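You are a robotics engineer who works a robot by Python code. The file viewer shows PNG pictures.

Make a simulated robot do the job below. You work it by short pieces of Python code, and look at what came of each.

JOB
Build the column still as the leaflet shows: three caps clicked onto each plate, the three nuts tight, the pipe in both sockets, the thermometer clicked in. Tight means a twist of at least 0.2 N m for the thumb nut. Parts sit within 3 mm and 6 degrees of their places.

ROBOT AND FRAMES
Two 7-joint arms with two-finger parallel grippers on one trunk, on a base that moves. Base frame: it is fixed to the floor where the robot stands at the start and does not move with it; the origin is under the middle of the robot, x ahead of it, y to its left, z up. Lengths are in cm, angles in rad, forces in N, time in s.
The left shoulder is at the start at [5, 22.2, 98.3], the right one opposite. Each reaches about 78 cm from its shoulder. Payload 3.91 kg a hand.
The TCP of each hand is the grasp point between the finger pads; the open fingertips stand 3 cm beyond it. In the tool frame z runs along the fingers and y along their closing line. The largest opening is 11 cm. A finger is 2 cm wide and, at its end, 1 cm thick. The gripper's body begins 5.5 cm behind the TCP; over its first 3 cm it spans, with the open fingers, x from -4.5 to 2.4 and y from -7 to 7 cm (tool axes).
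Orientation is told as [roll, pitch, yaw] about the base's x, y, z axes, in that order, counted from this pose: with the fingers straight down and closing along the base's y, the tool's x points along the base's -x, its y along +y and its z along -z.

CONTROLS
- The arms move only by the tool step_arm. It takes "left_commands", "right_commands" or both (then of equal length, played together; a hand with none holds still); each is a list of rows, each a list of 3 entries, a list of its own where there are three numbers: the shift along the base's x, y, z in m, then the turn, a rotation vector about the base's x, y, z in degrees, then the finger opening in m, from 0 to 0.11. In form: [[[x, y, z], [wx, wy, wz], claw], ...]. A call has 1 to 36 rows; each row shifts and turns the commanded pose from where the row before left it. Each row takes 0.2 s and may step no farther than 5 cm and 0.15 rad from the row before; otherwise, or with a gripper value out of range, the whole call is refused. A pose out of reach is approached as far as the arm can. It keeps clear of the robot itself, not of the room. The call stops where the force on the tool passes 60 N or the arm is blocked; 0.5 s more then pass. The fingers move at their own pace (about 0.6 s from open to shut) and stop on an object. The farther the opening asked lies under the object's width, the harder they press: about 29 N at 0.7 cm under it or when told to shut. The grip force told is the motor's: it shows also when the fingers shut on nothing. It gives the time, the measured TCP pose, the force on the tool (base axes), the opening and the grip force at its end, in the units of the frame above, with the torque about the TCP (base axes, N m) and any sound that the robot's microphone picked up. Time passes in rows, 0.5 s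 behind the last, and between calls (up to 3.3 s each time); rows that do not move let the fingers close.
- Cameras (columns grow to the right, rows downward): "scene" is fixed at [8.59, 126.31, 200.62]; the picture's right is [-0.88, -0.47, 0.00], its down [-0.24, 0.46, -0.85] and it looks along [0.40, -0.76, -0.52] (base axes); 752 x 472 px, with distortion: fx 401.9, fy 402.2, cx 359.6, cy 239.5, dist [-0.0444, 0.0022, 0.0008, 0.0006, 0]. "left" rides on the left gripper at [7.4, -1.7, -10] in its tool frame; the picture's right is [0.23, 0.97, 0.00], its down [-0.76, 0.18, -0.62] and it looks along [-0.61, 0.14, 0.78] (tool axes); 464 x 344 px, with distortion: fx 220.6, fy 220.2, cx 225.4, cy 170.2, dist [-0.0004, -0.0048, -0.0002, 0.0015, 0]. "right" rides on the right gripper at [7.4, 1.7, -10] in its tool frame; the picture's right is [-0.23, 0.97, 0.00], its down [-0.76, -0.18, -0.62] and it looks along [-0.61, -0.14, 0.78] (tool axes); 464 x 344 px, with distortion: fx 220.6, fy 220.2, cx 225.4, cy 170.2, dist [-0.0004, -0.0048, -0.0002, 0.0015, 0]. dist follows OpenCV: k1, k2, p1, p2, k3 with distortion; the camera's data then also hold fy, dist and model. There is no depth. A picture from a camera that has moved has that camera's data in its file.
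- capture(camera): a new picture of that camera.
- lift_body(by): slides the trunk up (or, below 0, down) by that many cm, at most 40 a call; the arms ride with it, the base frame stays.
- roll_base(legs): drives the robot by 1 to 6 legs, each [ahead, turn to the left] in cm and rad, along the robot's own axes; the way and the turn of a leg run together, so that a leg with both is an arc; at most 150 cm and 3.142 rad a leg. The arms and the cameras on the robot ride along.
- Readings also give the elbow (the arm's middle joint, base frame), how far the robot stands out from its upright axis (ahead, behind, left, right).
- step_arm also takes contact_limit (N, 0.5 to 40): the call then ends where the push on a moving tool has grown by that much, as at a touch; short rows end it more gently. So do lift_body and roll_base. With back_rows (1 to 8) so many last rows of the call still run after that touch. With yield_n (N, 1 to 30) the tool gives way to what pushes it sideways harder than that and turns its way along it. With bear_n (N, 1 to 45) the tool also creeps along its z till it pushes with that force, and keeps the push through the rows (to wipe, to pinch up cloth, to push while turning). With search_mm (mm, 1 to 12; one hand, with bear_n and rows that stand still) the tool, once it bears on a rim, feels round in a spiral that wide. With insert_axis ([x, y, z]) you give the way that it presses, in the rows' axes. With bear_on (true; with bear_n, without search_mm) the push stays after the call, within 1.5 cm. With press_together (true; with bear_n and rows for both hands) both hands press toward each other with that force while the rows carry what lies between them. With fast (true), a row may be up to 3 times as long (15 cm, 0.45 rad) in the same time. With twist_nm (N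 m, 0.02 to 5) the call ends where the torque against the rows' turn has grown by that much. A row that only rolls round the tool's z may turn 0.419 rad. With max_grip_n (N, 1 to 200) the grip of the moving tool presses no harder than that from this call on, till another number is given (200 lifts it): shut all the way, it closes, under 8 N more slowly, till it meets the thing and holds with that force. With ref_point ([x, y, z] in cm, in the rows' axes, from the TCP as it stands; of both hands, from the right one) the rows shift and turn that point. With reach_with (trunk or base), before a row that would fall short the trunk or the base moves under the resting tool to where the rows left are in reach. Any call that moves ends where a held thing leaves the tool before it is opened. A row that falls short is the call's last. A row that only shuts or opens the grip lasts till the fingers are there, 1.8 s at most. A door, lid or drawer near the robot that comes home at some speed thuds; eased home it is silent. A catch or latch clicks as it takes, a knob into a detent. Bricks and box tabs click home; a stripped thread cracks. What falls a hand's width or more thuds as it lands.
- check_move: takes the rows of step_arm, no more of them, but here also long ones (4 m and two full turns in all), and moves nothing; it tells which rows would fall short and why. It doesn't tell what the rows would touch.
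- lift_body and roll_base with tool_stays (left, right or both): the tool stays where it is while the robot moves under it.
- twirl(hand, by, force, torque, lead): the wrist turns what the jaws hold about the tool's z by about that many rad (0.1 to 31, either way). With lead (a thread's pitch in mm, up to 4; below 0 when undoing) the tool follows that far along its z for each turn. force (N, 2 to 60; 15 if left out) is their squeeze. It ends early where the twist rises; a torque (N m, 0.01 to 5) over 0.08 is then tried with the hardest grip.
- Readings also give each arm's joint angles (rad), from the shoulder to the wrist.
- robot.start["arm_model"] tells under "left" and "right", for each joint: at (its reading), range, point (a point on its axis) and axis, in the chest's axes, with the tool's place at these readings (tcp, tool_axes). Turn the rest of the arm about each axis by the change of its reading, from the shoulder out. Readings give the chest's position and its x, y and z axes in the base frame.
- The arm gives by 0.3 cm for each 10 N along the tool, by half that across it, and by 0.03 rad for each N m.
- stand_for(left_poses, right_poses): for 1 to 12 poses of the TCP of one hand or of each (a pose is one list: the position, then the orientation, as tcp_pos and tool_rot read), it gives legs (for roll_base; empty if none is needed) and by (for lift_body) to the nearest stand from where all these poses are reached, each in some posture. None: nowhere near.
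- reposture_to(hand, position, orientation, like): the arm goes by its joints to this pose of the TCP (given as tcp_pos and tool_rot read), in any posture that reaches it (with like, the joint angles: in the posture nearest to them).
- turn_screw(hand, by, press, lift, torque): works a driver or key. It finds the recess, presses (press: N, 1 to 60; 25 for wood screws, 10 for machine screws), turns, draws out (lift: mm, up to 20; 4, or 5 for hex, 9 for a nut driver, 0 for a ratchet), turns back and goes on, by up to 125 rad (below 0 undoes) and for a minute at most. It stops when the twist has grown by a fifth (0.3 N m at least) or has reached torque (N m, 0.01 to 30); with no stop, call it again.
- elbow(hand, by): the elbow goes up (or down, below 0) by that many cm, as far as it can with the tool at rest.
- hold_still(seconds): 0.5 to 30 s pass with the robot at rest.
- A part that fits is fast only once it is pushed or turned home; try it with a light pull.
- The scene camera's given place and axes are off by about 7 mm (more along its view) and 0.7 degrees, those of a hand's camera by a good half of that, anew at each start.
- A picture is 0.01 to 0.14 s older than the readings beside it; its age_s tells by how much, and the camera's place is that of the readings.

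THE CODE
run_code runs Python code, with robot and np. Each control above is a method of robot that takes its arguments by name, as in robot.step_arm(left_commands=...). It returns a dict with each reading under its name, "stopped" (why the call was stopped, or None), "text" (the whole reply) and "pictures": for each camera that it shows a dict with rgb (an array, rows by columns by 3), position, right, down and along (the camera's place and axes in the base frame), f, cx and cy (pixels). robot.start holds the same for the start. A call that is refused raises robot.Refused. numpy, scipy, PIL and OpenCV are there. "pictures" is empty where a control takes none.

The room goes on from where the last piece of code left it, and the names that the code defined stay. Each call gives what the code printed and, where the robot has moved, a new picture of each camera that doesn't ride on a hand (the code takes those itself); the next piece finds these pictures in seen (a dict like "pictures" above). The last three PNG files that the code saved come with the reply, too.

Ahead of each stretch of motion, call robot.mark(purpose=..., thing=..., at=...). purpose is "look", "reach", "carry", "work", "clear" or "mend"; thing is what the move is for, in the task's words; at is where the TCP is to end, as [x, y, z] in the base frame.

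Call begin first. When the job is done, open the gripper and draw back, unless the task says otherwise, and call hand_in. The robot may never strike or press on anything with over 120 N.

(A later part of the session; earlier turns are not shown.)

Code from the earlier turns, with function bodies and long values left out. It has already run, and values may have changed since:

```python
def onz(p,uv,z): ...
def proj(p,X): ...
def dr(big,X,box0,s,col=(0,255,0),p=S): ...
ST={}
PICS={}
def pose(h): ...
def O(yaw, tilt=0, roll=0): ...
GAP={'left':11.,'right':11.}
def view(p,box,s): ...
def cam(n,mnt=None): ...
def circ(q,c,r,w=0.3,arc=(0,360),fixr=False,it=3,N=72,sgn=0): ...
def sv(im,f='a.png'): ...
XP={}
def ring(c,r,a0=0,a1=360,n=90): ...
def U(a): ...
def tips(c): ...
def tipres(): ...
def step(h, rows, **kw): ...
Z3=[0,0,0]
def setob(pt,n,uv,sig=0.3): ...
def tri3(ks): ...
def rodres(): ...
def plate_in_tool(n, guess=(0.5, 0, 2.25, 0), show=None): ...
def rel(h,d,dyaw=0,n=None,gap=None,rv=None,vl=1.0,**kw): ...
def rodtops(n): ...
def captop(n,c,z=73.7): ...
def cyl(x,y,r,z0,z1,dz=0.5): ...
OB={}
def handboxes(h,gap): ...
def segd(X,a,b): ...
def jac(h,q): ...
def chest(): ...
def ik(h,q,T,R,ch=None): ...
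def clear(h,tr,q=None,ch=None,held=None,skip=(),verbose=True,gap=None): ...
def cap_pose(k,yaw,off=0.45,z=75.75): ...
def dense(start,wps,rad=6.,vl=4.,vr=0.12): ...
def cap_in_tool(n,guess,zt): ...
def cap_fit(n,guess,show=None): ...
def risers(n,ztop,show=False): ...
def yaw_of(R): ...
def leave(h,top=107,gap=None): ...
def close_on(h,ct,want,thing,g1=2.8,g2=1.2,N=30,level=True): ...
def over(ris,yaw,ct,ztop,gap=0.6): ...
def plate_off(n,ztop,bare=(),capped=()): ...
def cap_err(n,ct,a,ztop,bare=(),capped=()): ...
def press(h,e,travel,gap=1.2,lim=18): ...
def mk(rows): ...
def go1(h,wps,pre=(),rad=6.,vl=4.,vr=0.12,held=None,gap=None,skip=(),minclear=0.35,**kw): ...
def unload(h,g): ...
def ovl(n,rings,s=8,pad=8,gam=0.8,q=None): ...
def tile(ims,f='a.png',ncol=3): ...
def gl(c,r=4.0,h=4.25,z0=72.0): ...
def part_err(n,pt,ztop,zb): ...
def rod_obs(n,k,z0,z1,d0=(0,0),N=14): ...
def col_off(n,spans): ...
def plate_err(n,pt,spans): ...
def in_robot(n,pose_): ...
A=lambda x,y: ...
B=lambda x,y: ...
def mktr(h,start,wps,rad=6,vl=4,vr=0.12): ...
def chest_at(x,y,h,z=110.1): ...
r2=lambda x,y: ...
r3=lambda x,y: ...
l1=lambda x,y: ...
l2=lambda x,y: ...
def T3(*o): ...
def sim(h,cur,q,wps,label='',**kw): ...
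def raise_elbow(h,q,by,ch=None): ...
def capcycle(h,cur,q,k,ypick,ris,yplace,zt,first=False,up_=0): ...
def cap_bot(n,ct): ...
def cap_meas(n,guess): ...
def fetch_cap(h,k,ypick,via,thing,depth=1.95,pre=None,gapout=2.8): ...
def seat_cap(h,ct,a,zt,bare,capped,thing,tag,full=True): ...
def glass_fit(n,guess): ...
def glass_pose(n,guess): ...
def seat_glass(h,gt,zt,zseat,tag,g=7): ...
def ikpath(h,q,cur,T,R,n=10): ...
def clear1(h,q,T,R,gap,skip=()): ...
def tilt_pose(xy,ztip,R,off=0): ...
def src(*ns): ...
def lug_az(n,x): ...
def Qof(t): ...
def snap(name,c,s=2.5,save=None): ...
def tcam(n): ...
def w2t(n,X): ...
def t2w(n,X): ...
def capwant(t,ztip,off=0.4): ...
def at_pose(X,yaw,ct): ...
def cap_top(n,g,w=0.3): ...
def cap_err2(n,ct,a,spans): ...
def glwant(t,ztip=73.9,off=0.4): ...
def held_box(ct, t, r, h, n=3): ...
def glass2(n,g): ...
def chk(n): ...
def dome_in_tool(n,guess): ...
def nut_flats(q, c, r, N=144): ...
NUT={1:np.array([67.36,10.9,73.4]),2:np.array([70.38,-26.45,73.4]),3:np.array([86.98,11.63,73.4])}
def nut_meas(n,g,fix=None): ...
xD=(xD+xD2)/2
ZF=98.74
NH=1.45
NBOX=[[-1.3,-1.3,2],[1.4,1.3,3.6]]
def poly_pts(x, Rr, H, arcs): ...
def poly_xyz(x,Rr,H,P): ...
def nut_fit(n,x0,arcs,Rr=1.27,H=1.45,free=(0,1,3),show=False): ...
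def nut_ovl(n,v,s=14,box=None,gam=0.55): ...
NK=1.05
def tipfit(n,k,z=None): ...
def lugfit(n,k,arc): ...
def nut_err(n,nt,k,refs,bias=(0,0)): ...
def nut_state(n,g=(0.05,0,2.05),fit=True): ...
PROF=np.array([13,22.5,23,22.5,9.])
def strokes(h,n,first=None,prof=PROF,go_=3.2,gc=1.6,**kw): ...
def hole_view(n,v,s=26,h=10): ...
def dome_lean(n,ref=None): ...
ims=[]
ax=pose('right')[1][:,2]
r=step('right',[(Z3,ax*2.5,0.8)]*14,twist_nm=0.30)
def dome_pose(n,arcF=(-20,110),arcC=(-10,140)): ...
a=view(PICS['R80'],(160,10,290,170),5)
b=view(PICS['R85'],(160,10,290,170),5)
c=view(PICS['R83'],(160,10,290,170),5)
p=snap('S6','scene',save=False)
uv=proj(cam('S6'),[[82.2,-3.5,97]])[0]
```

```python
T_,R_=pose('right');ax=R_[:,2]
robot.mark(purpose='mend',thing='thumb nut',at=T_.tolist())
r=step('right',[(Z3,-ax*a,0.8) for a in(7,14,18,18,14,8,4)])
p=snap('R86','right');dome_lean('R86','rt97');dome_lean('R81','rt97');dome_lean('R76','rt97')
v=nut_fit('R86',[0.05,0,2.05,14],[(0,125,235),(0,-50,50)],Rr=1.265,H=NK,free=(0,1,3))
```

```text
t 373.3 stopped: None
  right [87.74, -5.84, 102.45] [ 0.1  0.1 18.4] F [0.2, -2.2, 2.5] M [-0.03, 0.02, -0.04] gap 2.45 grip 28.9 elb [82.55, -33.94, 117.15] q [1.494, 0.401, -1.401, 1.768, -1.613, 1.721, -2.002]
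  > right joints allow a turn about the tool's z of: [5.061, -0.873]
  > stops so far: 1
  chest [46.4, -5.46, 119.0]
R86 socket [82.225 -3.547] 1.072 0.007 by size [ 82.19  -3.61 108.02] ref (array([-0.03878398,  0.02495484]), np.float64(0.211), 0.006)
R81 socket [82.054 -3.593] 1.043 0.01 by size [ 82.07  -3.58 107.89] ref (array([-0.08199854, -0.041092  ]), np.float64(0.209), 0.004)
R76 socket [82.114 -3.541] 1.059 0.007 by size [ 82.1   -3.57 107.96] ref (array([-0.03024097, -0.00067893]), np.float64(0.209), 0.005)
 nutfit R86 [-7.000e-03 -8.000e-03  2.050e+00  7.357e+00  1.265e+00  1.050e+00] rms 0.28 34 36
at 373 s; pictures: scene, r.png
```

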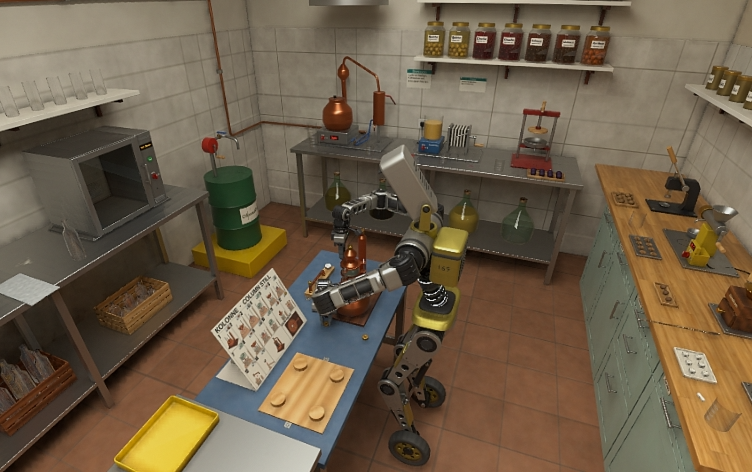

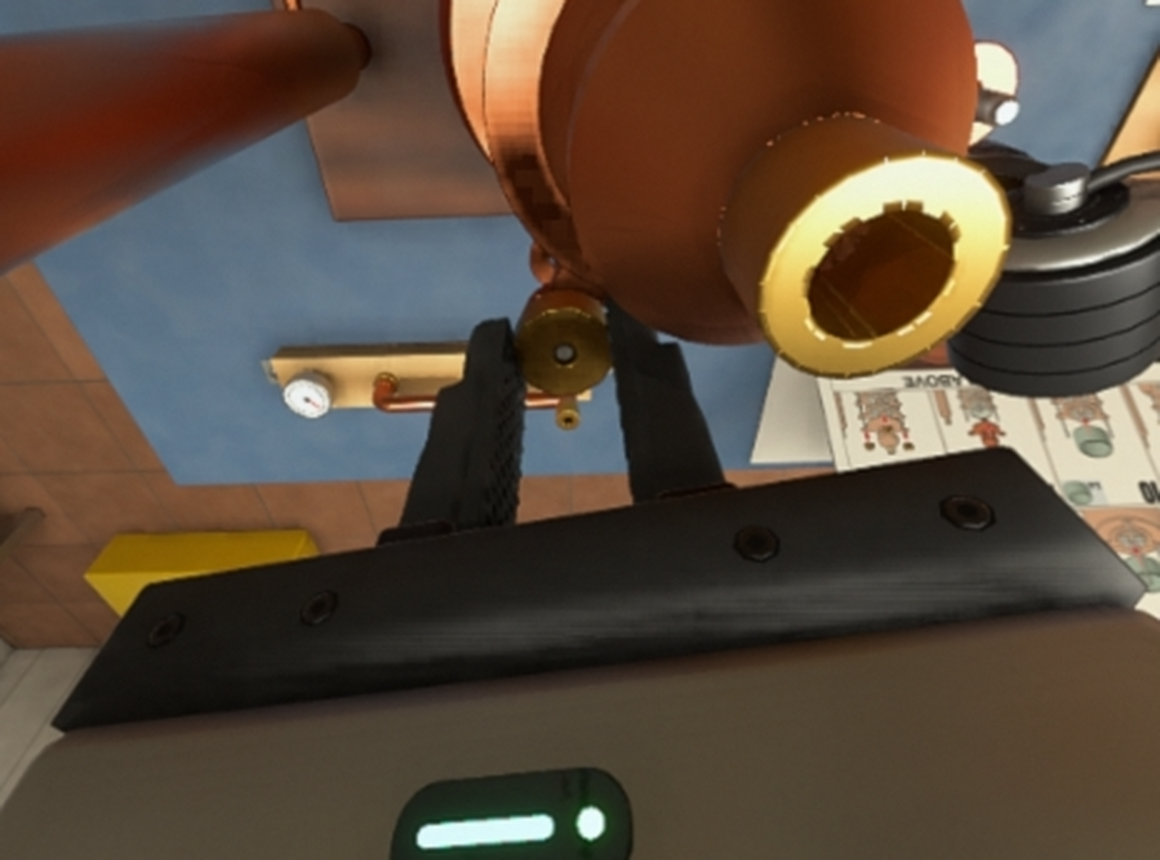

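```python
for n in('L62','L63','L65','L66','L67','L68','L69'):
    q=tcam(n);x,_=dome_in_tool(n,xD);s_=circ(q,np.r_[x[:2],x[2]-9.2],1.05,0.25,arc=(-120,120));s_=circ(q,s_[0],s_[1],0.12,arc=(-120,120));fl=circ(q,x[:3],4.62,0.2,arc=(-50,50),fixr=True)
    print('   ',n,'socket-lugs',(s_[0]-x[:3])[:2].round(3),round(s_[1],3),'rim-lugs',(fl[0]-x[:3])[:2].round(3))
for n in('R73','R74','R75','R76','R81','R86'):
    q=cam(n);f=circ(q,[82.25,-3.55,ZF],4.62,0.25,arc=(-115,-55),fixr=True);fo=circ(q,[82.15,-3.55,107.92],1.05,0.22);fo=circ(q,fo[0],fo[1],0.12)
    b=circ(q,[82.2,-3.55,ZF+5.52],2.79,0.15,arc=(-110,-30),fixr=True)
    print(n,'rim',f[0][:2].round(3),'socket',fo[0][:2].round(3),round(fo[1],3),'tip97',tipfit(n,'rt97')[0].round(3),'lug97',lugfit(n,'rt97',(90,190))[0].round(3))
```

```text
dome in tool [-0.219 -0.095  6.342  0.095] r [np.float64(0.39), np.float64(0.4)] [0.005, 0.007]
    L62 socket-lugs [ 0.035 -0.029] 1.048 rim-lugs [-0.062  0.007]
dome in tool [-0.065 -0.029  6.373  0.058] r [np.float64(0.39), np.float64(0.4)] [0.006, 0.005]
    L63 socket-lugs [ 0.025 -0.025] 1.044 rim-lugs [-0.069  0.007]
dome in tool [-0.057 -0.027  6.361  0.179] r [np.float64(0.39), np.float64(0.38)] [0.007, 0.005]
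    L65 socket-lugs [ 0.005 -0.054] 1.056 rim-lugs [-0.051 -0.002]
dome in tool [-0.056 -0.028  6.36   0.185] r [np.float64(0.39), np.float64(0.38)] [0.008, 0.006]
    L66 socket-lugs [ 0.004 -0.053] 1.055 rim-lugs [-0.051 -0.002]
dome in tool [-0.056 -0.019  6.327  0.171] r [np.float64(0.38), np.float64(0.39)] [0.01, 0.008]
    L67 socket-lugs [ 0.043 -0.07 ] 1.051 rim-lugs [-0.046 -0.007]
dome in tool [-0.033 -0.032  6.267  0.146] r [np.float64(0.4), np.float64(0.4)] [0.009, 0.015]
    L68 socket-lugs [ 0.077 -0.069] 1.047 rim-lugs [-0.037  0.021]
dome in tool [-0.128 -0.009  6.339  0.06 ] r [np.float64(0.4), np.float64(0.39)] [0.013, 0.011]
    L69 socket-lugs [0.095 0.003] 1.05 rim-lugs [-0.037  0.025]
R73 rim [82.333 -3.48 ] socket [82.136 -3.514] 1.047 tip97 [-0.001 -0.001] lug97 [ 0.024 -0.007]
R74 rim [82.303 -3.526] socket [82.114 -3.486] 1.059 tip97 [-0.048  0.032] lug97 [-0.021  0.01 ]
R75 rim [82.29  -3.559] socket [82.108 -3.544] 1.058 tip97 [-0.05  -0.012] lug97 [-0.033 -0.046]
R76 rim [82.305 -3.554] socket [82.114 -3.541] 1.059 tip97 [-0.03  -0.001] lug97 [-0.015 -0.03 ]
R81 rim [82.223 -3.526] socket [82.054 -3.593] 1.043 tip97 [-0.082 -0.041] lug97 [-0.079 -0.055]
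R86 rim [82.31  -3.508] socket [82.225 -3.547] 1.072 tip97 [-0.039  0.025] lug97 [-0.011  0.013]
at 373 s; pictures: none, as the robot has not moved
```

```python
cur=(*pose('right'),3.2);q=np.array(ST['right_joint angles']);T_,R_=cur[:2];r217=XP['rt217'][:2];r97=XP['rt97'][:2]
print('A: right to nut1')
for yw in(-35,-80):
    tg=NUT[1]+[0,0,2.1]
    L=[(T_+[0,0,4],R_,3.2),(T_+[-0.5,0,11],O(10),3.5),(np.array([72,4,111.]),O(yw),4.4),(tg+[0,0,18],O(yw),4.4),(tg,O(yw),4.4)]
    c2,q2=sim('right',cur,q,L,f'nut1 {yw}',skip=('table',))
print('B: left')
cur=(*pose('left'),2.5);q=np.array(ST['left_joint angles']);T_,R_=cur[:2]
Lp=[(T_+[0,0.3,6],R_,2.5),(T_+[0.3,1.5,20],O(115),2.5),(np.r_[r97+[2,4.5],107.5],O(138),2.5),(np.r_[r97,107.],O(141),2.5),(np.r_[r97,102.4],O(141),2.5),(np.r_[r97,102.4],O(53),2.5)]
c3,q3=sim('left',cur,q,Lp,'rod97',skip=('table','rt97'))
for yw in(100,145,190):
    tg=NUT[1]+[0,0,2.1]
    L=[(np.r_[r97,106],O(97),3.2),(np.r_[r97+[-3,4],106.5],O(100),4),(np.array([70.5,12,97.]),O(yw),4.4),(tg+[0,0,8],O(yw),4.4),(tg,O(yw),4.4)]
    c4,q4=sim('left',(np.r_[r97,102.4],O(97),3.2),q3,L,f'nut1 {yw}',skip=('table',))
    L=[(tg+[0,0,8],O(yw),2.5),(np.array([69.5,4,97.]),O(200),2.5),(np.r_[r217+[-3.5,-1],107.5],O(245),2.5),(np.r_[r217,107],O(258),2.5),(np.r_[r217,102.4],O(258),2.5)]
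    c5,q5=sim('left',c4,q4,L,'   rod217',skip=('table','rt217'))
```

```text
A: right to nut1
nut1 -35 21 right clear {'rt217/arm': (-0.4, 20), 'domeon': (0.5, 0), 'domeon/arm': (0.6, 19), 'cond/arm': (0.7, 18), 'stack': (1.2, 0), 'rt337': (1.3, 0), 'stack/arm': (1.6, 20), 'rt97/arm': (5.0, 19), 'cond': (5.4, 0)} ikerr 0.0002 q [ 1.15 -0.33 -2.1   1.41 -1.93  1.15 -0.5 ] elbow [ 77.2 -13.3 106.8]
nut1 -80 28 right clear {'rt217/arm': (0.3, 27), 'domeon': (0.5, 0), 'domeon/arm': (0.6, 26), 'stack': (1.2, 0), 'rt337': (1.3, 0), 'cond/arm': (1.5, 25), 'stack/arm': (2.0, 27), 'rt97/arm': (4.9, 27), 'cond': (5.4, 0), 'boiler': (5.6, 27)} ikerr 0.0002 q [ 1.2  -0.36 -2.15  1.41 -1.88  1.11  0.3 ] elbow [ 77.3 -12.6 108. ]
B: left
rod97 26 left clear {'domeon': (0.5, 25), 'stack': (1.1, 25), 'boiler': (1.6, 0), 'stack/arm': (5.1, 0)} ikerr 0.0001 q [ 1.6   0.43 -1.52  1.97 -1.52  1.62 -0.78] elbow [ 75.7  30.7 120. ]
nut1 100 14 left clear {'domeon': (0.9, 0), 'rt97': (1.3, 0), 'stack': (1.6, 0), 'boiler': (2.4, 13)} ikerr 0.0001 q [ 1.01  0.72 -2.01  2.16 -2.42  1.22  0.19] elbow [ 66.5  37.4 105.8]
   rod217 29 left clear {'domeon': (0.5, 28), 'stack': (1.1, 28), 'boiler': (2.4, 0), 'rt97': (2.8, 13), 'cond': (5.7, 28)} ikerr 0.0103 q [ 1.23  0.04 -1.2   1.89 -1.8   2.    3.  ] elbow [ 77.4  19.3 109.9]
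nut1 145 17 left clear {'domeon': (0.9, 0), 'rt97': (1.3, 0), 'stack': (1.6, 0), 'boiler': (2.4, 16)} ikerr 0.0001 q [ 1.02  0.72 -2.02  2.16 -2.42  1.21  0.98] elbow [ 66.7  37.4 106. ]
   rod217 23 left clear {'domeon': (0.5, 22), 'stack': (1.1, 22), 'boiler': (2.4, 0), 'rt97': (4.1, 7), 'cond': (5.7, 22)} ikerr 0.0002 q [ 1.86  0.1  -1.74  1.89 -1.34  1.36  3.  ] elbow [ 77.5  21.1 127.1]
nut1 190 24 left clear {'domeon': (0.9, 0), 'rt97': (1.3, 0), 'stack': (1.6, 0), 'boiler': (5.1, 23)} ikerr 0.0002 q [ 1.03  0.72 -2.03  2.16 -2.42  1.21  1.78] elbow [ 66.9  37.3 106.1]
   rod217 18 left clear {'domeon': (0.5, 17), 'stack': (1.1, 17), 'boiler': (5.1, 1), 'cond': (5.7, 17)} ikerr 0.0002 q [ 1.86  0.1  -1.74  1.89 -1.34  1.36  3.  ] elbow [ 77.5  21.1 127.1]
at 373 s; pictures: none, as the robot has not moved
```

```python
T_,R_=pose('right');wait=np.array([100,-15,105.])
robot.mark(purpose='clear',thing='thumb nut',at=wait.tolist())
GAP['right']=3.2
r=go1('right',[(T_+[0.3,-0.1,1.8],R_,3.2),(T_+[4,-2.5,3.2],O(10),3.6),(wait,O(-20),4)],pre=[(Z3,Z3,3.2)],rad=2,skip=('table',))
OB['nut337']=(np.vstack([ring(np.r_[XP['rt337'][:2],z],1.32,n=16) for z in(99.3,100.25)]),0)
p=snap('Ln3c','left',save=False);v=nut_fit('Ln3c',[0,-0.02,2.165,10],[(0,125,235),(0,-50,50)],Rr=1.265,H=NK,free=(0,1,2,3));nt3=np.array([0.02,-0.02,2.13])
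T_,R_=pose('left');pl=at_pose(np.r_[r97,100.23+NH+3.3],141,nt3)
Lp=[(T_+[0,0.3,6],R_,1.6),(T_+[0.3,1.5,20],O(115),1.6),(np.r_[r97+[2,5],107.5],O(136),1.6),(pl+[0,0.5,0.6],O(141),1.6),(pl,O(141),1.6)]
robot.mark(purpose='carry',thing='thumb nut',at=(pl-[0,0,4.4]).tolist())
r=go1('left',Lp,rad=4,skip=('table',),held=NBOX,gap=2.5)
p=snap('L70','left');v=nut_fit('L70',np.r_[nt3,10],[(0,125,235),(0,-50,50)],Rr=1.265,H=NK,free=(0,1,3))
print('tip97',tipfit('L70','rt97'));dome_lean('L70')
```

```text
right clear {'domeon': (0.5, 0), 'rt337': (1.0, 1), 'stack': (1.2, 0), 'cond': (5.4, 0)} ikerr 0.0002 q [ 1.55  0.5  -1.37  1.35 -1.63  1.75 -1.85] elbow [ 81.8 -36.8 118.9]
t 376.1 stopped: None
  right [99.98, -14.9, 105.05] [  0.3   0.1 -19.8] F [-0.4, 0.5, 0.9] M [-0.01, -0.01, -0.02] gap 4.04 grip 0.1 elb [81.49, -36.83, 119.03] q [1.552, 0.506, -1.37, 1.36, -1.625, 1.751, -1.845]
  > right joints allow a turn about the tool's z of: [4.887, -1.047]
  > stops so far: 1
  chest [46.4, -5.44, 119.0]
 nutfit Ln3c [ 0.105 -0.051  2.011  9.196  1.265  1.05 ] rms 0.09 37 37
left clear {'domeon': (0.9, 12), 'boiler': (1.7, 0), 'rt97': (3.0, 12), 'stack': (3.8, 0), 'stack/arm': (5.1, 0), 'rt97/arm': (5.9, 0)} ikerr 0.0001 q [ 1.71  0.43 -1.48  1.95 -1.39  1.66  0.75] elbow [ 75.4  30.5 123.2]
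t 379.1 stopped: None
  left [81.46, 2.34, 107.03] [ -0.2   0.  141.2] F [-0.1, 0.5, -0.6] M [0.0, 0.05, -0.01] gap 2.44 grip 25.0 elb [75.66, 30.64, 122.91] q [1.698, 0.421, -1.466, 1.944, -1.407, 1.677, 0.759]
  > left joints allow a turn about the tool's z of: [3.665, -2.269]
  > stops so far: 1
  chest [46.41, -5.44, 119.04]
 nutfit L70 [ 0.055 -0.026  2.13   8.286  1.265  1.05 ] rms 0.83 37 37
tip97 (array([0.02919614, 0.10895269]), np.float64(0.274), 0.027)
L70 socket [82.38  -3.406] 1.065 0.009 by size [ 82.46  -3.37 108.04] ref
at 379 s; pictures: scene, l.png
```

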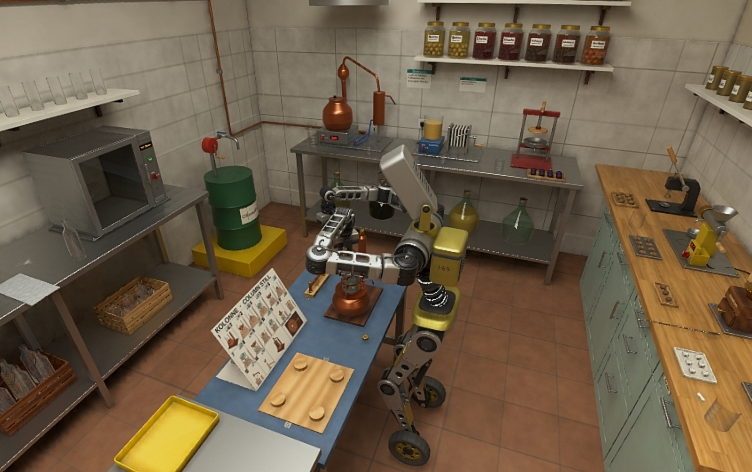

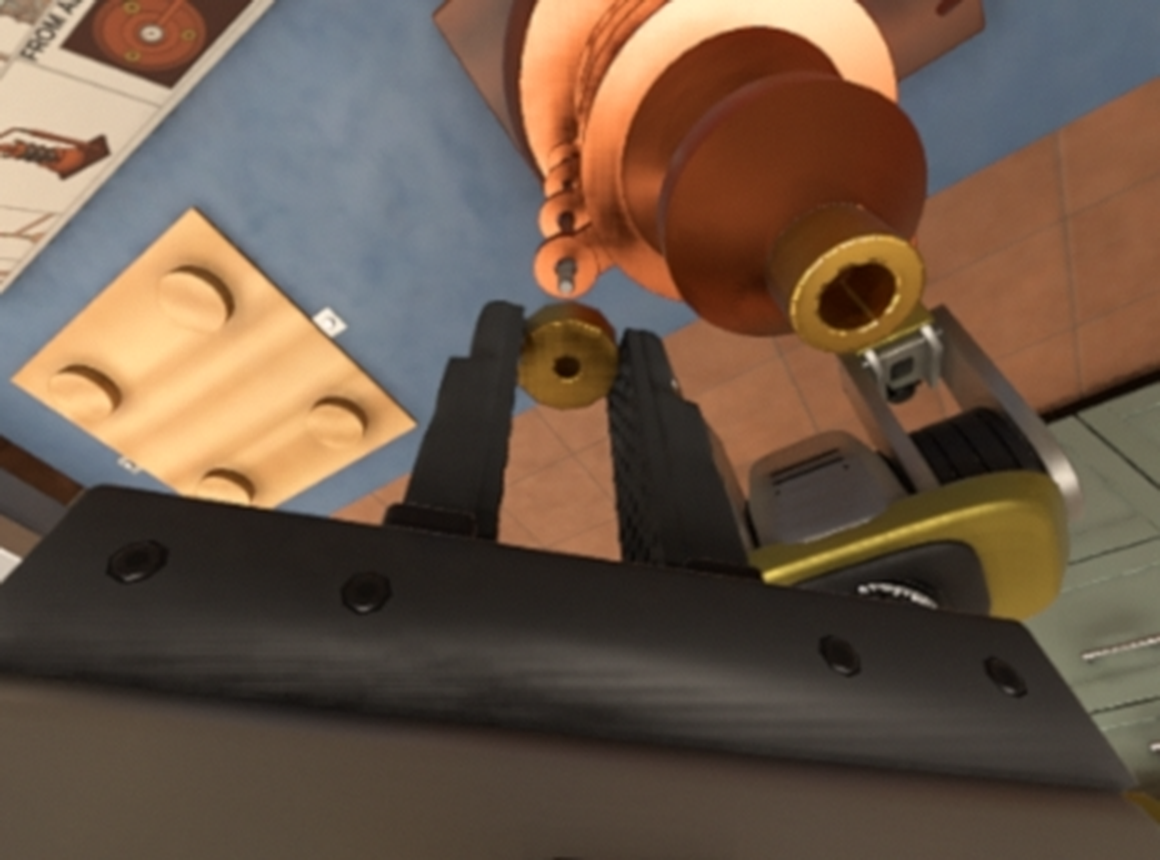

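```python
q=cam('L70');box=(200,80,260,170);s=11;im=view(q,box,s).copy()
dr(im,ring(XP['rt97'],0.2),box[:2],s,p=q);dr(im,ring(np.r_[r97,ZF],1.09),box[:2],s,p=q);dr(im,ring(nt3,0.35),box[:2],s,p=tcam('L70'));sv(im,'a.png')
print('lug97',lugfit('L70','rt97',(-30,210)),'rodline',rod_obs('L70','rt97',99.0,99.8))
f=circ(q,XP['rt97']+[0.03,0.1,0],0.28,0.12,arc=(60,220),fixr=True);print('tip far edge',f[0]-XP['rt97'],f[2])
def refs(n):
    q=cam(n);fo=circ(q,[82.3,-3.5,107.92],1.05,0.22);fo=circ(q,fo[0],fo[1],0.12);c=circ(q,[82.25,-3.55,ZF+0.3],3.33,0.2,arc=(-60,60),fixr=True);f=circ(q,[82.25,-3.55,ZF],4.62,0.2,arc=(-20,70),fixr=True)
    print(n,'socket',fo[0][:2].round(3),round(fo[1],3),'cone',c[0][:2].round(3),round(c[2],3),'rim',f[0][:2].round(3),round(f[2],3));return c[0][:2],f[0][:2]
c70,f70=refs('L70');print(t2w('L70',nt3+[0,0,NH]),r97)
```

```text
lug97 (array([ 0.09456008, -0.00500838]), 0.016) rodline (array([-0.43732667, -0.89930272]), np.float64(-0.06999999999999992), np.float64(0.0050000000000000044), 14)
tip far edge [0.00149451 0.05678995 0.        ] 0.02380917590784513
L70 socket [82.38  -3.406] 1.065 cone [82.382 -3.442] 0.003 rim [82.253 -3.507] 0.008
[ 81.50815091   2.43184594 103.41798764] [81.47802104  2.4353549 ]
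at 379 s; pictures: a.png
```

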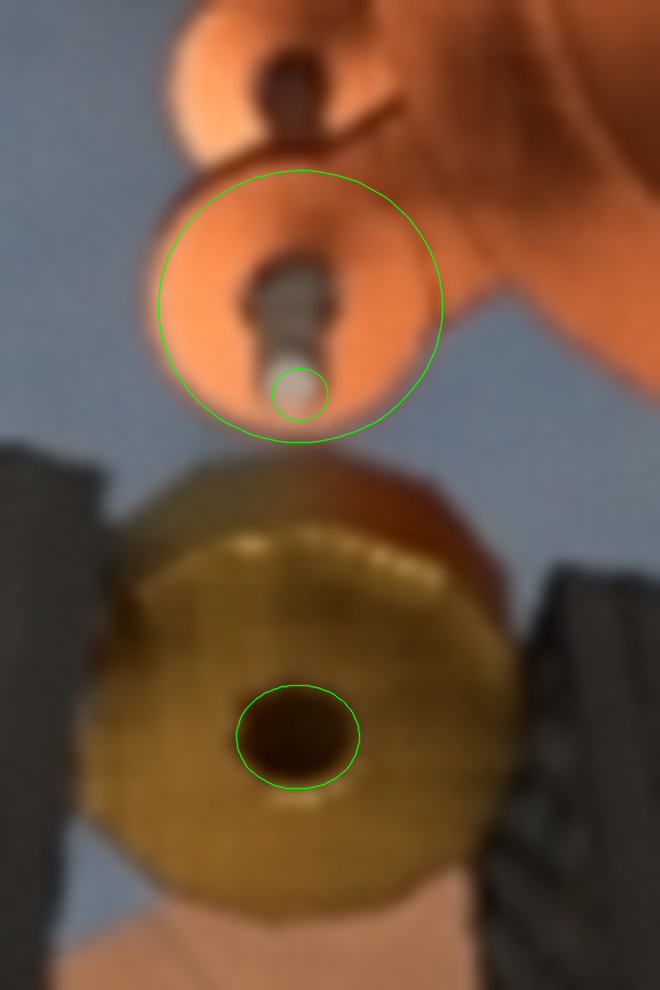

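```python
tip=onz(q,np.array([292,383])/11-0.5+[200,80],100.23);print(tip)
off_c=tip[:2]-c70;off_f=tip[:2]-f70;w=t2w('L70',nt3+[0,0,NH]);e=tip[:2]-w[:2];hh=w[2]-100.23
rel('left',[e[0]*0.5,e[1]*0.5,-(hh-0.5)],vl=0.8)
p=snap('L71','left',save=False);c,f=refs('L71');w=t2w('L71',nt3+[0,0,NH]);e1=c+off_c-w[:2];e2=f+off_f-w[:2];print(e1,e2,w[2]-100.23);e=(2*e1+e2)/3
if np.linalg.norm(e)<0.2:
    r=step('left',[([e[0]*0.8,e[1]*0.8,-0.15],Z3,1.6)]+[([0,0,-0.17],Z3,1.6)]*7+[([0,0,-0.1],Z3,1.6)]*6,contact_limit=4)
    p=snap('L72','left');c,f=refs('L72');w=t2w('L72',nt3+[0,0,NH]);print(c+off_c-w[:2],w[2]-100.23)
```

```text
[ 81.57902309   2.4484904  100.23      ]
t 380.3 stopped: None
  left [81.46, 2.32, 104.31] [-1.000e-01 -1.000e-01  1.412e+02] F [-0.3, -0.3, -1.5] M [0.03, 0.02, -0.01] gap 2.44 grip 24.7 elb [75.74, 30.45, 121.8] q [1.662, 0.426, -1.522, 1.962, -1.461, 1.623, 0.759]
  > left joints allow a turn about the tool's z of: [3.665, -2.269]
  > stops so far: 1
  chest [46.4, -5.38, 119.19]
L71 socket [82.399 -3.46 ] 1.088 cone [82.388 -3.469] 0.003 rim [82.257 -3.562] 0.008
[0.0650661  0.07990037] [0.06264586 0.05135353] 0.5221613306863446
t 383.6 stopped: stopped in row 14 (left hand): the force on the tool changed by as much as was asked; the commanded pose now lies on the row's line, as far along as the tool got
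  left [81.41, 2.48, 102.72] [ -0.2  -0.2 141.2] F [-1.0, -0.5, 0.2] M [0.04, -0.01, 0.0] gap 2.44 grip 24.5 elb [75.98, 30.71, 120.91] q [1.63, 0.431, -1.548, 1.972, -1.503, 1.597, 0.761]
  > left joints allow a turn about the tool's z of: [3.665, -2.269]
  > stops so far: 1
  > stopped in row 14 (left hand): the force on the tool changed by as much as was asked; the commanded pose now lies on the row's line, as far along as the tool got
  chest [46.39, -5.38, 119.19]
L72 socket [82.241 -3.435] 1.095 cone [82.342 -3.384] 0.002 rim [82.193 -3.434] 0.005
[ 0.09315144 -0.04582602] -1.0878756906978282
at 384 s; pictures: scene, l.png
```

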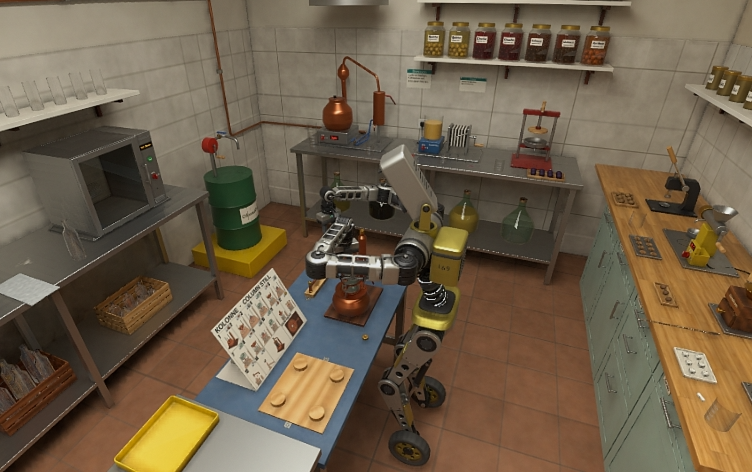

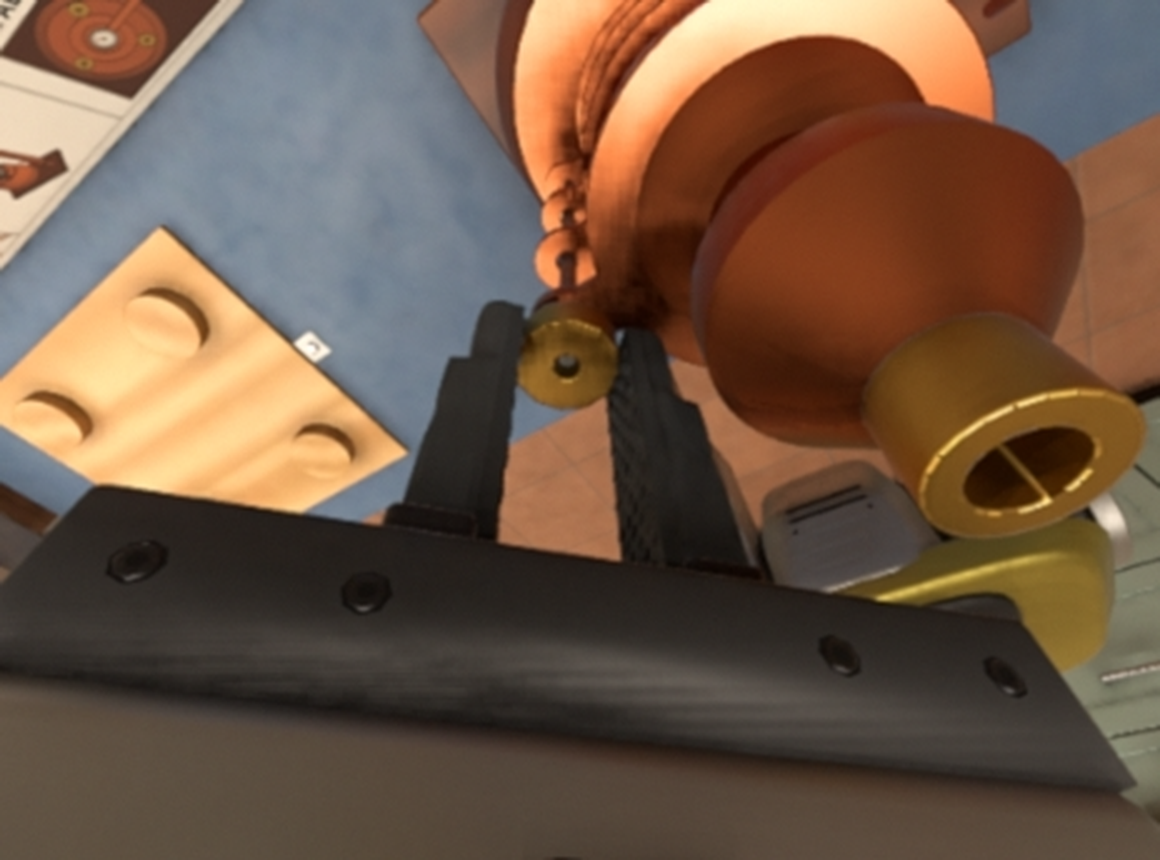

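```python
T_,R_=pose('left');ax=R_[:,2];robot.mark(purpose='work',thing='thumb nut',at=[float(r97[0]),float(r97[1]),102.5])
PR=PROF*89/90
rows=[(Z3,ax*a,1.6) for a in PR]
for i in range(2): rows+=[(Z3,Z3,3.2)]+[(Z3,-ax*a,3.2) for a in PR]+[(Z3,Z3,1.6)]+[(Z3,ax*a,1.6) for a in PR]
r=step('left',rows,bear_n=3,twist_nm=0.13,max_grip_n=200)
ims=[]
def nv(n,h,g=(0.03,0,2.1)):
    snap(n,h);v=nut_fit(n,[g[0],g[1],g[2],11],[(0,125,235),(0,-50,50)],Rr=1.265,H=NK,free=(0,1,3));ims.append(hole_view(n,v,s=20));return v
v=nv('L73','left')
for i in range(2):
    if r['stopped']: break
    r=strokes('left',3,prof=PR,twist_nm=0.13);v=nv(f'L74{i}','left')
tile(ims,'a.png')
```

```text
t 391.5 stopped: None
  left [81.42, 2.29, 102.66] [ 0.1  0.1 51.9] F [-1.1, -0.4, 3.1] M [0.02, 0.05, 0.03] gap 2.44 grip 23.7 elb [75.5, 30.41, 118.74] q [1.552, 0.428, -1.466, 1.972, -1.548, 1.667, -0.794]
  > left joints allow a turn about the tool's z of: [2.094, -3.84]
  > stops so far: 1
  chest [46.35, -5.39, 119.19]
 nutfit L73 [ 0.015 -0.045  2.1    4.424  1.265  1.05 ] rms 0.14 36 36
t 402.0 stopped: None
  left [81.44, 2.32, 102.67] [ 0.1  0.1 51.9] F [-2.6, -1.4, 0.0] M [0.03, 0.02, 0.0] gap 2.44 grip 23.7 elb [75.5, 30.41, 118.74] q [1.532, 0.426, -1.466, 1.97, -1.566, 1.669, -0.796]
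  > left joints allow a turn about the tool's z of: [2.094, -3.84]
  > stops so far: 1
  chest [46.48, -5.57, 119.75]
 nutfit L740 [ 1.000e-03 -4.800e-02  2.100e+00  4.946e+00  1.265e+00  1.050e+00] rms 0.14 36 36
t 412.1 stopped: None
  left [81.48, 2.36, 102.66] [ 0.4 -0.3 52.1] F [-0.4, 0.1, -0.3] M [0.02, 0.01, 0.04] gap 2.45 grip 23.3 elb [75.83, 30.32, 118.62] q [1.504, 0.422, -1.459, 1.972, -1.592, 1.681, -0.792]
  > left joints allow a turn about the tool's z of: [2.094, -3.665]
  > stops so far: 1
  chest [46.43, -5.46, 120.32]
 nutfit L741 [ 0.111 -0.05   2.1    5.09   1.265  1.05 ] rms 0.24 36 36
at 412 s; pictures: scene, l.png, a.png
```

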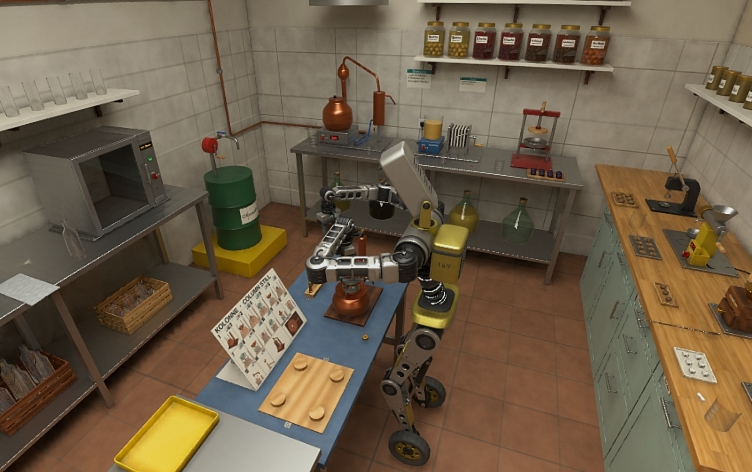

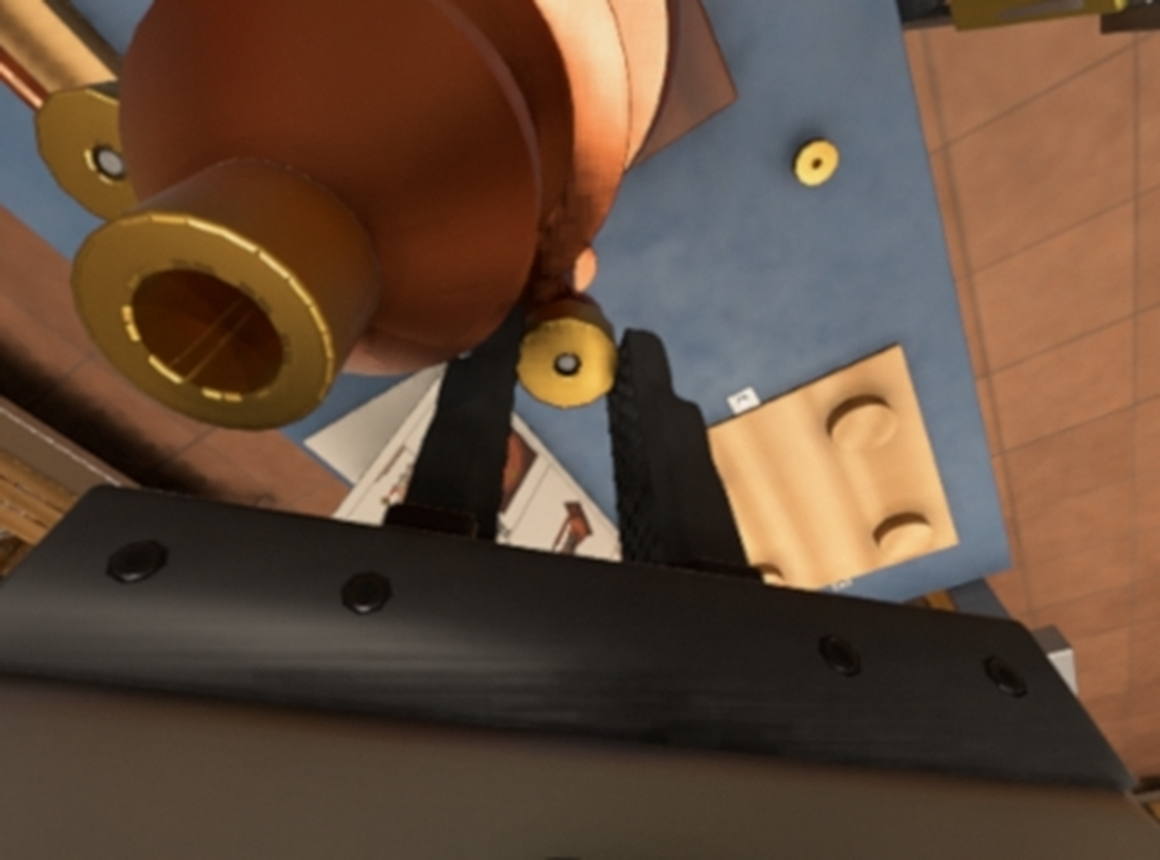

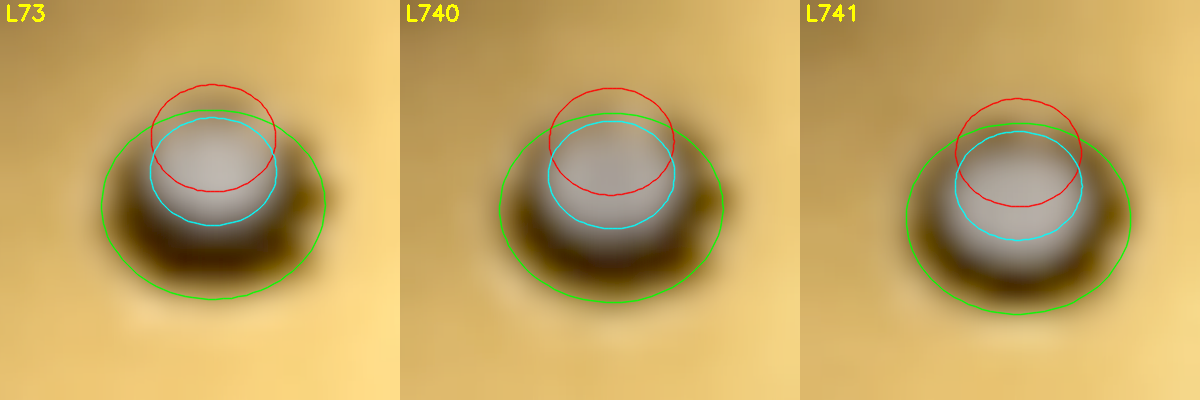

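```python
def lean2(n,k,ref):
    q=cam(n);fo=circ(q,[82.25,-3.5,107.92],1.05,0.25);fo=circ(q,fo[0],fo[1],0.12);t=tipfit(n,k);t2=tipfit(n,ref) if ref else None
    print(n,'socket',fo[0][:2].round(3),round(fo[1],3),'own tip',t[0].round(3),'ref',t2 and t2[0].round(3),'socket-own',(fo[0][:2]-t[0]).round(3))
for n in('L73','L740','L741'): lean2(n,'rt97','rt337')
ims=[]
r=strokes('left',1,first=np.array([0,0,-0.08]),prof=PR,twist_nm=0.11);v=nv('L75','left');lean2('L75','rt97','rt337')
ims.append(hole_view('R83',nut_fit('R83',[-0.05,0,2.05,22],[(0,125,235),(0,-50,50)],Rr=1.265,H=NK,free=(0,1,3)),s=20));ims.append(hole_view('R85',nut_fit('R85',[0.05,0,2.05,14],[(0,125,235),(0,-50,50)],Rr=1.265,H=NK,free=(0,1,3)),s=20))
tile(ims,'a.png')
```

```text
L73 socket [82.279 -3.611] 1.068 own tip [ 0.089 -0.021] ref [ 0.062 -0.059] socket-own [82.19 -3.59]
L740 socket [82.29  -3.534] 1.073 own tip [0.109 0.147] ref [0.091 0.019] socket-own [82.181 -3.681]
L741 socket [82.29  -3.616] 1.077 own tip [0.101 0.09 ] ref [ 0.087 -0.054] socket-own [82.189 -3.706]
t 415.9 stopped: None
  left [81.21, 2.29, 102.44] [ 0.3  0.2 51.6] F [-2.7, -1.3, -0.5] M [0.0, -0.03, 0.04] gap 2.44 grip 23.9 elb [75.81, 30.65, 118.29] q [1.491, 0.424, -1.445, 1.972, -1.597, 1.686, -0.801]
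  > left joints allow a turn about the tool's z of: [2.094, -3.84]
  > stops so far: 1
  chest [46.41, -5.48, 120.32]
 nutfit L75 [-0.018 -0.057  2.1    3.621  1.265  1.05 ] rms 0.1 36 36
L75 socket [82.068 -3.555] 1.057 own tip [-0.072  0.096] ref [-0.061 -0.001] socket-own [82.14 -3.65]
 nutfit R83 [-1.0000e-02 -1.0000e-02  2.0500e+00  2.2564e+01  1.2650e+00  1.0500e+00] rms 0.17 35 35
 nutfit R85 [0.078 0.015 2.05  6.753 1.265 1.05 ] rms 0.18 36 36
at 416 s; pictures: scene, l.png, a.png
```

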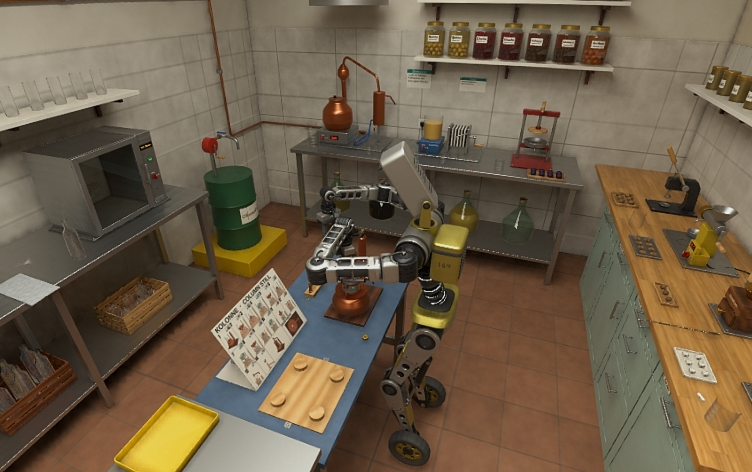

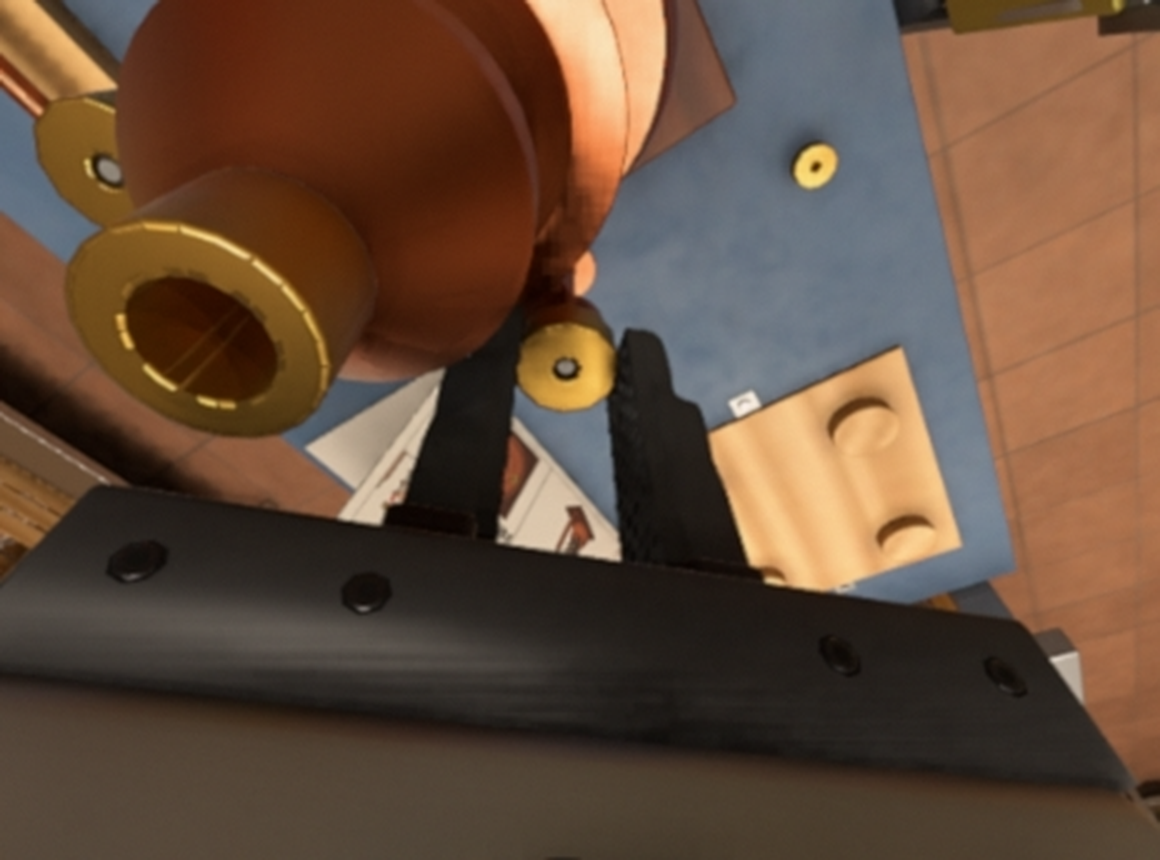

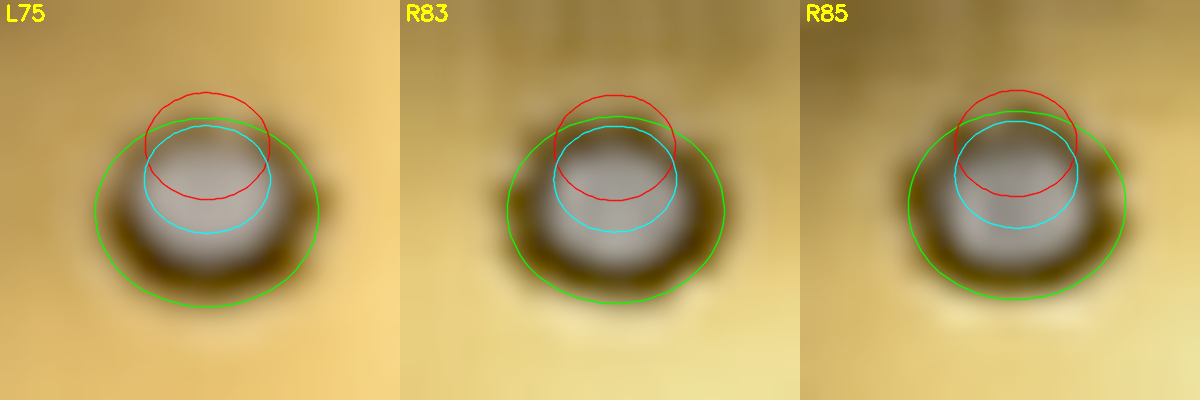

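```python
ims=[]
for i in range(3):
    r=strokes('left',1,first=np.array([0.05,0.03,0.05]) if i==0 else None,prof=PR,twist_nm=0.2);v=nv(f'L76{i}','left')
    try: lean2(f'L76{i}','rt97','rt337' if not r['stopped'] else None)
    except Exception as ex: print(ex)
    if r['stopped']: break
    q=cam(f'L76{i}');fo=circ(q,[82.25,-3.5,107.92],1.05,0.25);s_=fo[0][:2]-tipfit(f'L76{i}','rt337')[0]
    if s_[1]>-3.42: print('leaning',s_);break
tile(ims,'a.png')
```

```text
t 419.8 stopped: None
  left [81.25, 2.32, 102.45] [ 0.5  0.1 52. ] F [-2.6, -1.3, -0.6] M [-0.07, 0.11, 0.01] gap 2.45 grip 23.3 elb [75.6, 30.41, 118.42] q [1.485, 0.422, -1.45, 1.969, -1.602, 1.684, -0.799]
  > left joints allow a turn about the tool's z of: [2.094, -3.84]
  > stops so far: 1
  chest [46.44, -5.37, 120.6]
 nutfit L760 [ 0.05  -0.054  2.1    7.623  1.265  1.05 ] rms 0.14 36 36
L760 socket [82.133 -3.601] 1.065 own tip [-0.047  0.059] ref [-0.075 -0.037] socket-own [82.18 -3.66]
t 423.4 stopped: None
  left [81.41, 2.35, 102.47] [ 0.3 -0.3 52. ] F [-2.0, 3.3, 0.0] M [-0.04, -0.01, 0.0] gap 2.44 grip 23.7 elb [75.61, 30.47, 118.67] q [1.482, 0.422, -1.459, 1.97, -1.614, 1.679, -0.798]
  > left joints allow a turn about the tool's z of: [2.094, -3.84]
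  > stops so far: 1
  chest [46.41, -5.42, 120.94]
 nutfit L761 [ 0.116 -0.052  2.1    4.05   1.265  1.05 ] rms 0.17 36 36
L761 socket [82.079 -3.572] 1.055 own tip [-0.051  0.069] ref [-0.018  0.006] socket-own [82.13  -3.641]
t 427.4 stopped: None
  left [81.36, 2.32, 102.5] [ 0.   0.  52.2] F [-2.5, -0.6, 0.0] M [-0.02, -0.05, 0.03] gap 2.44 grip 28.1 elb [75.66, 30.33, 118.6] q [1.471, 0.426, -1.447, 1.977, -1.62, 1.682, -0.791]
  > left joints allow a turn about the tool's z of: [2.094, -3.84]
  > stops so far: 1
  chest [46.42, -5.46, 120.93]
 nutfit L762 [ 0.085 -0.041  2.1    1.752  1.265  1.05 ] rms 0.21 36 36
L762 socket [82.18  -3.598] 1.073 own tip [0.015 0.051] ref [-0.026 -0.055] socket-own [82.166 -3.649]
at 427 s; pictures: scene, l.png, a.png
```

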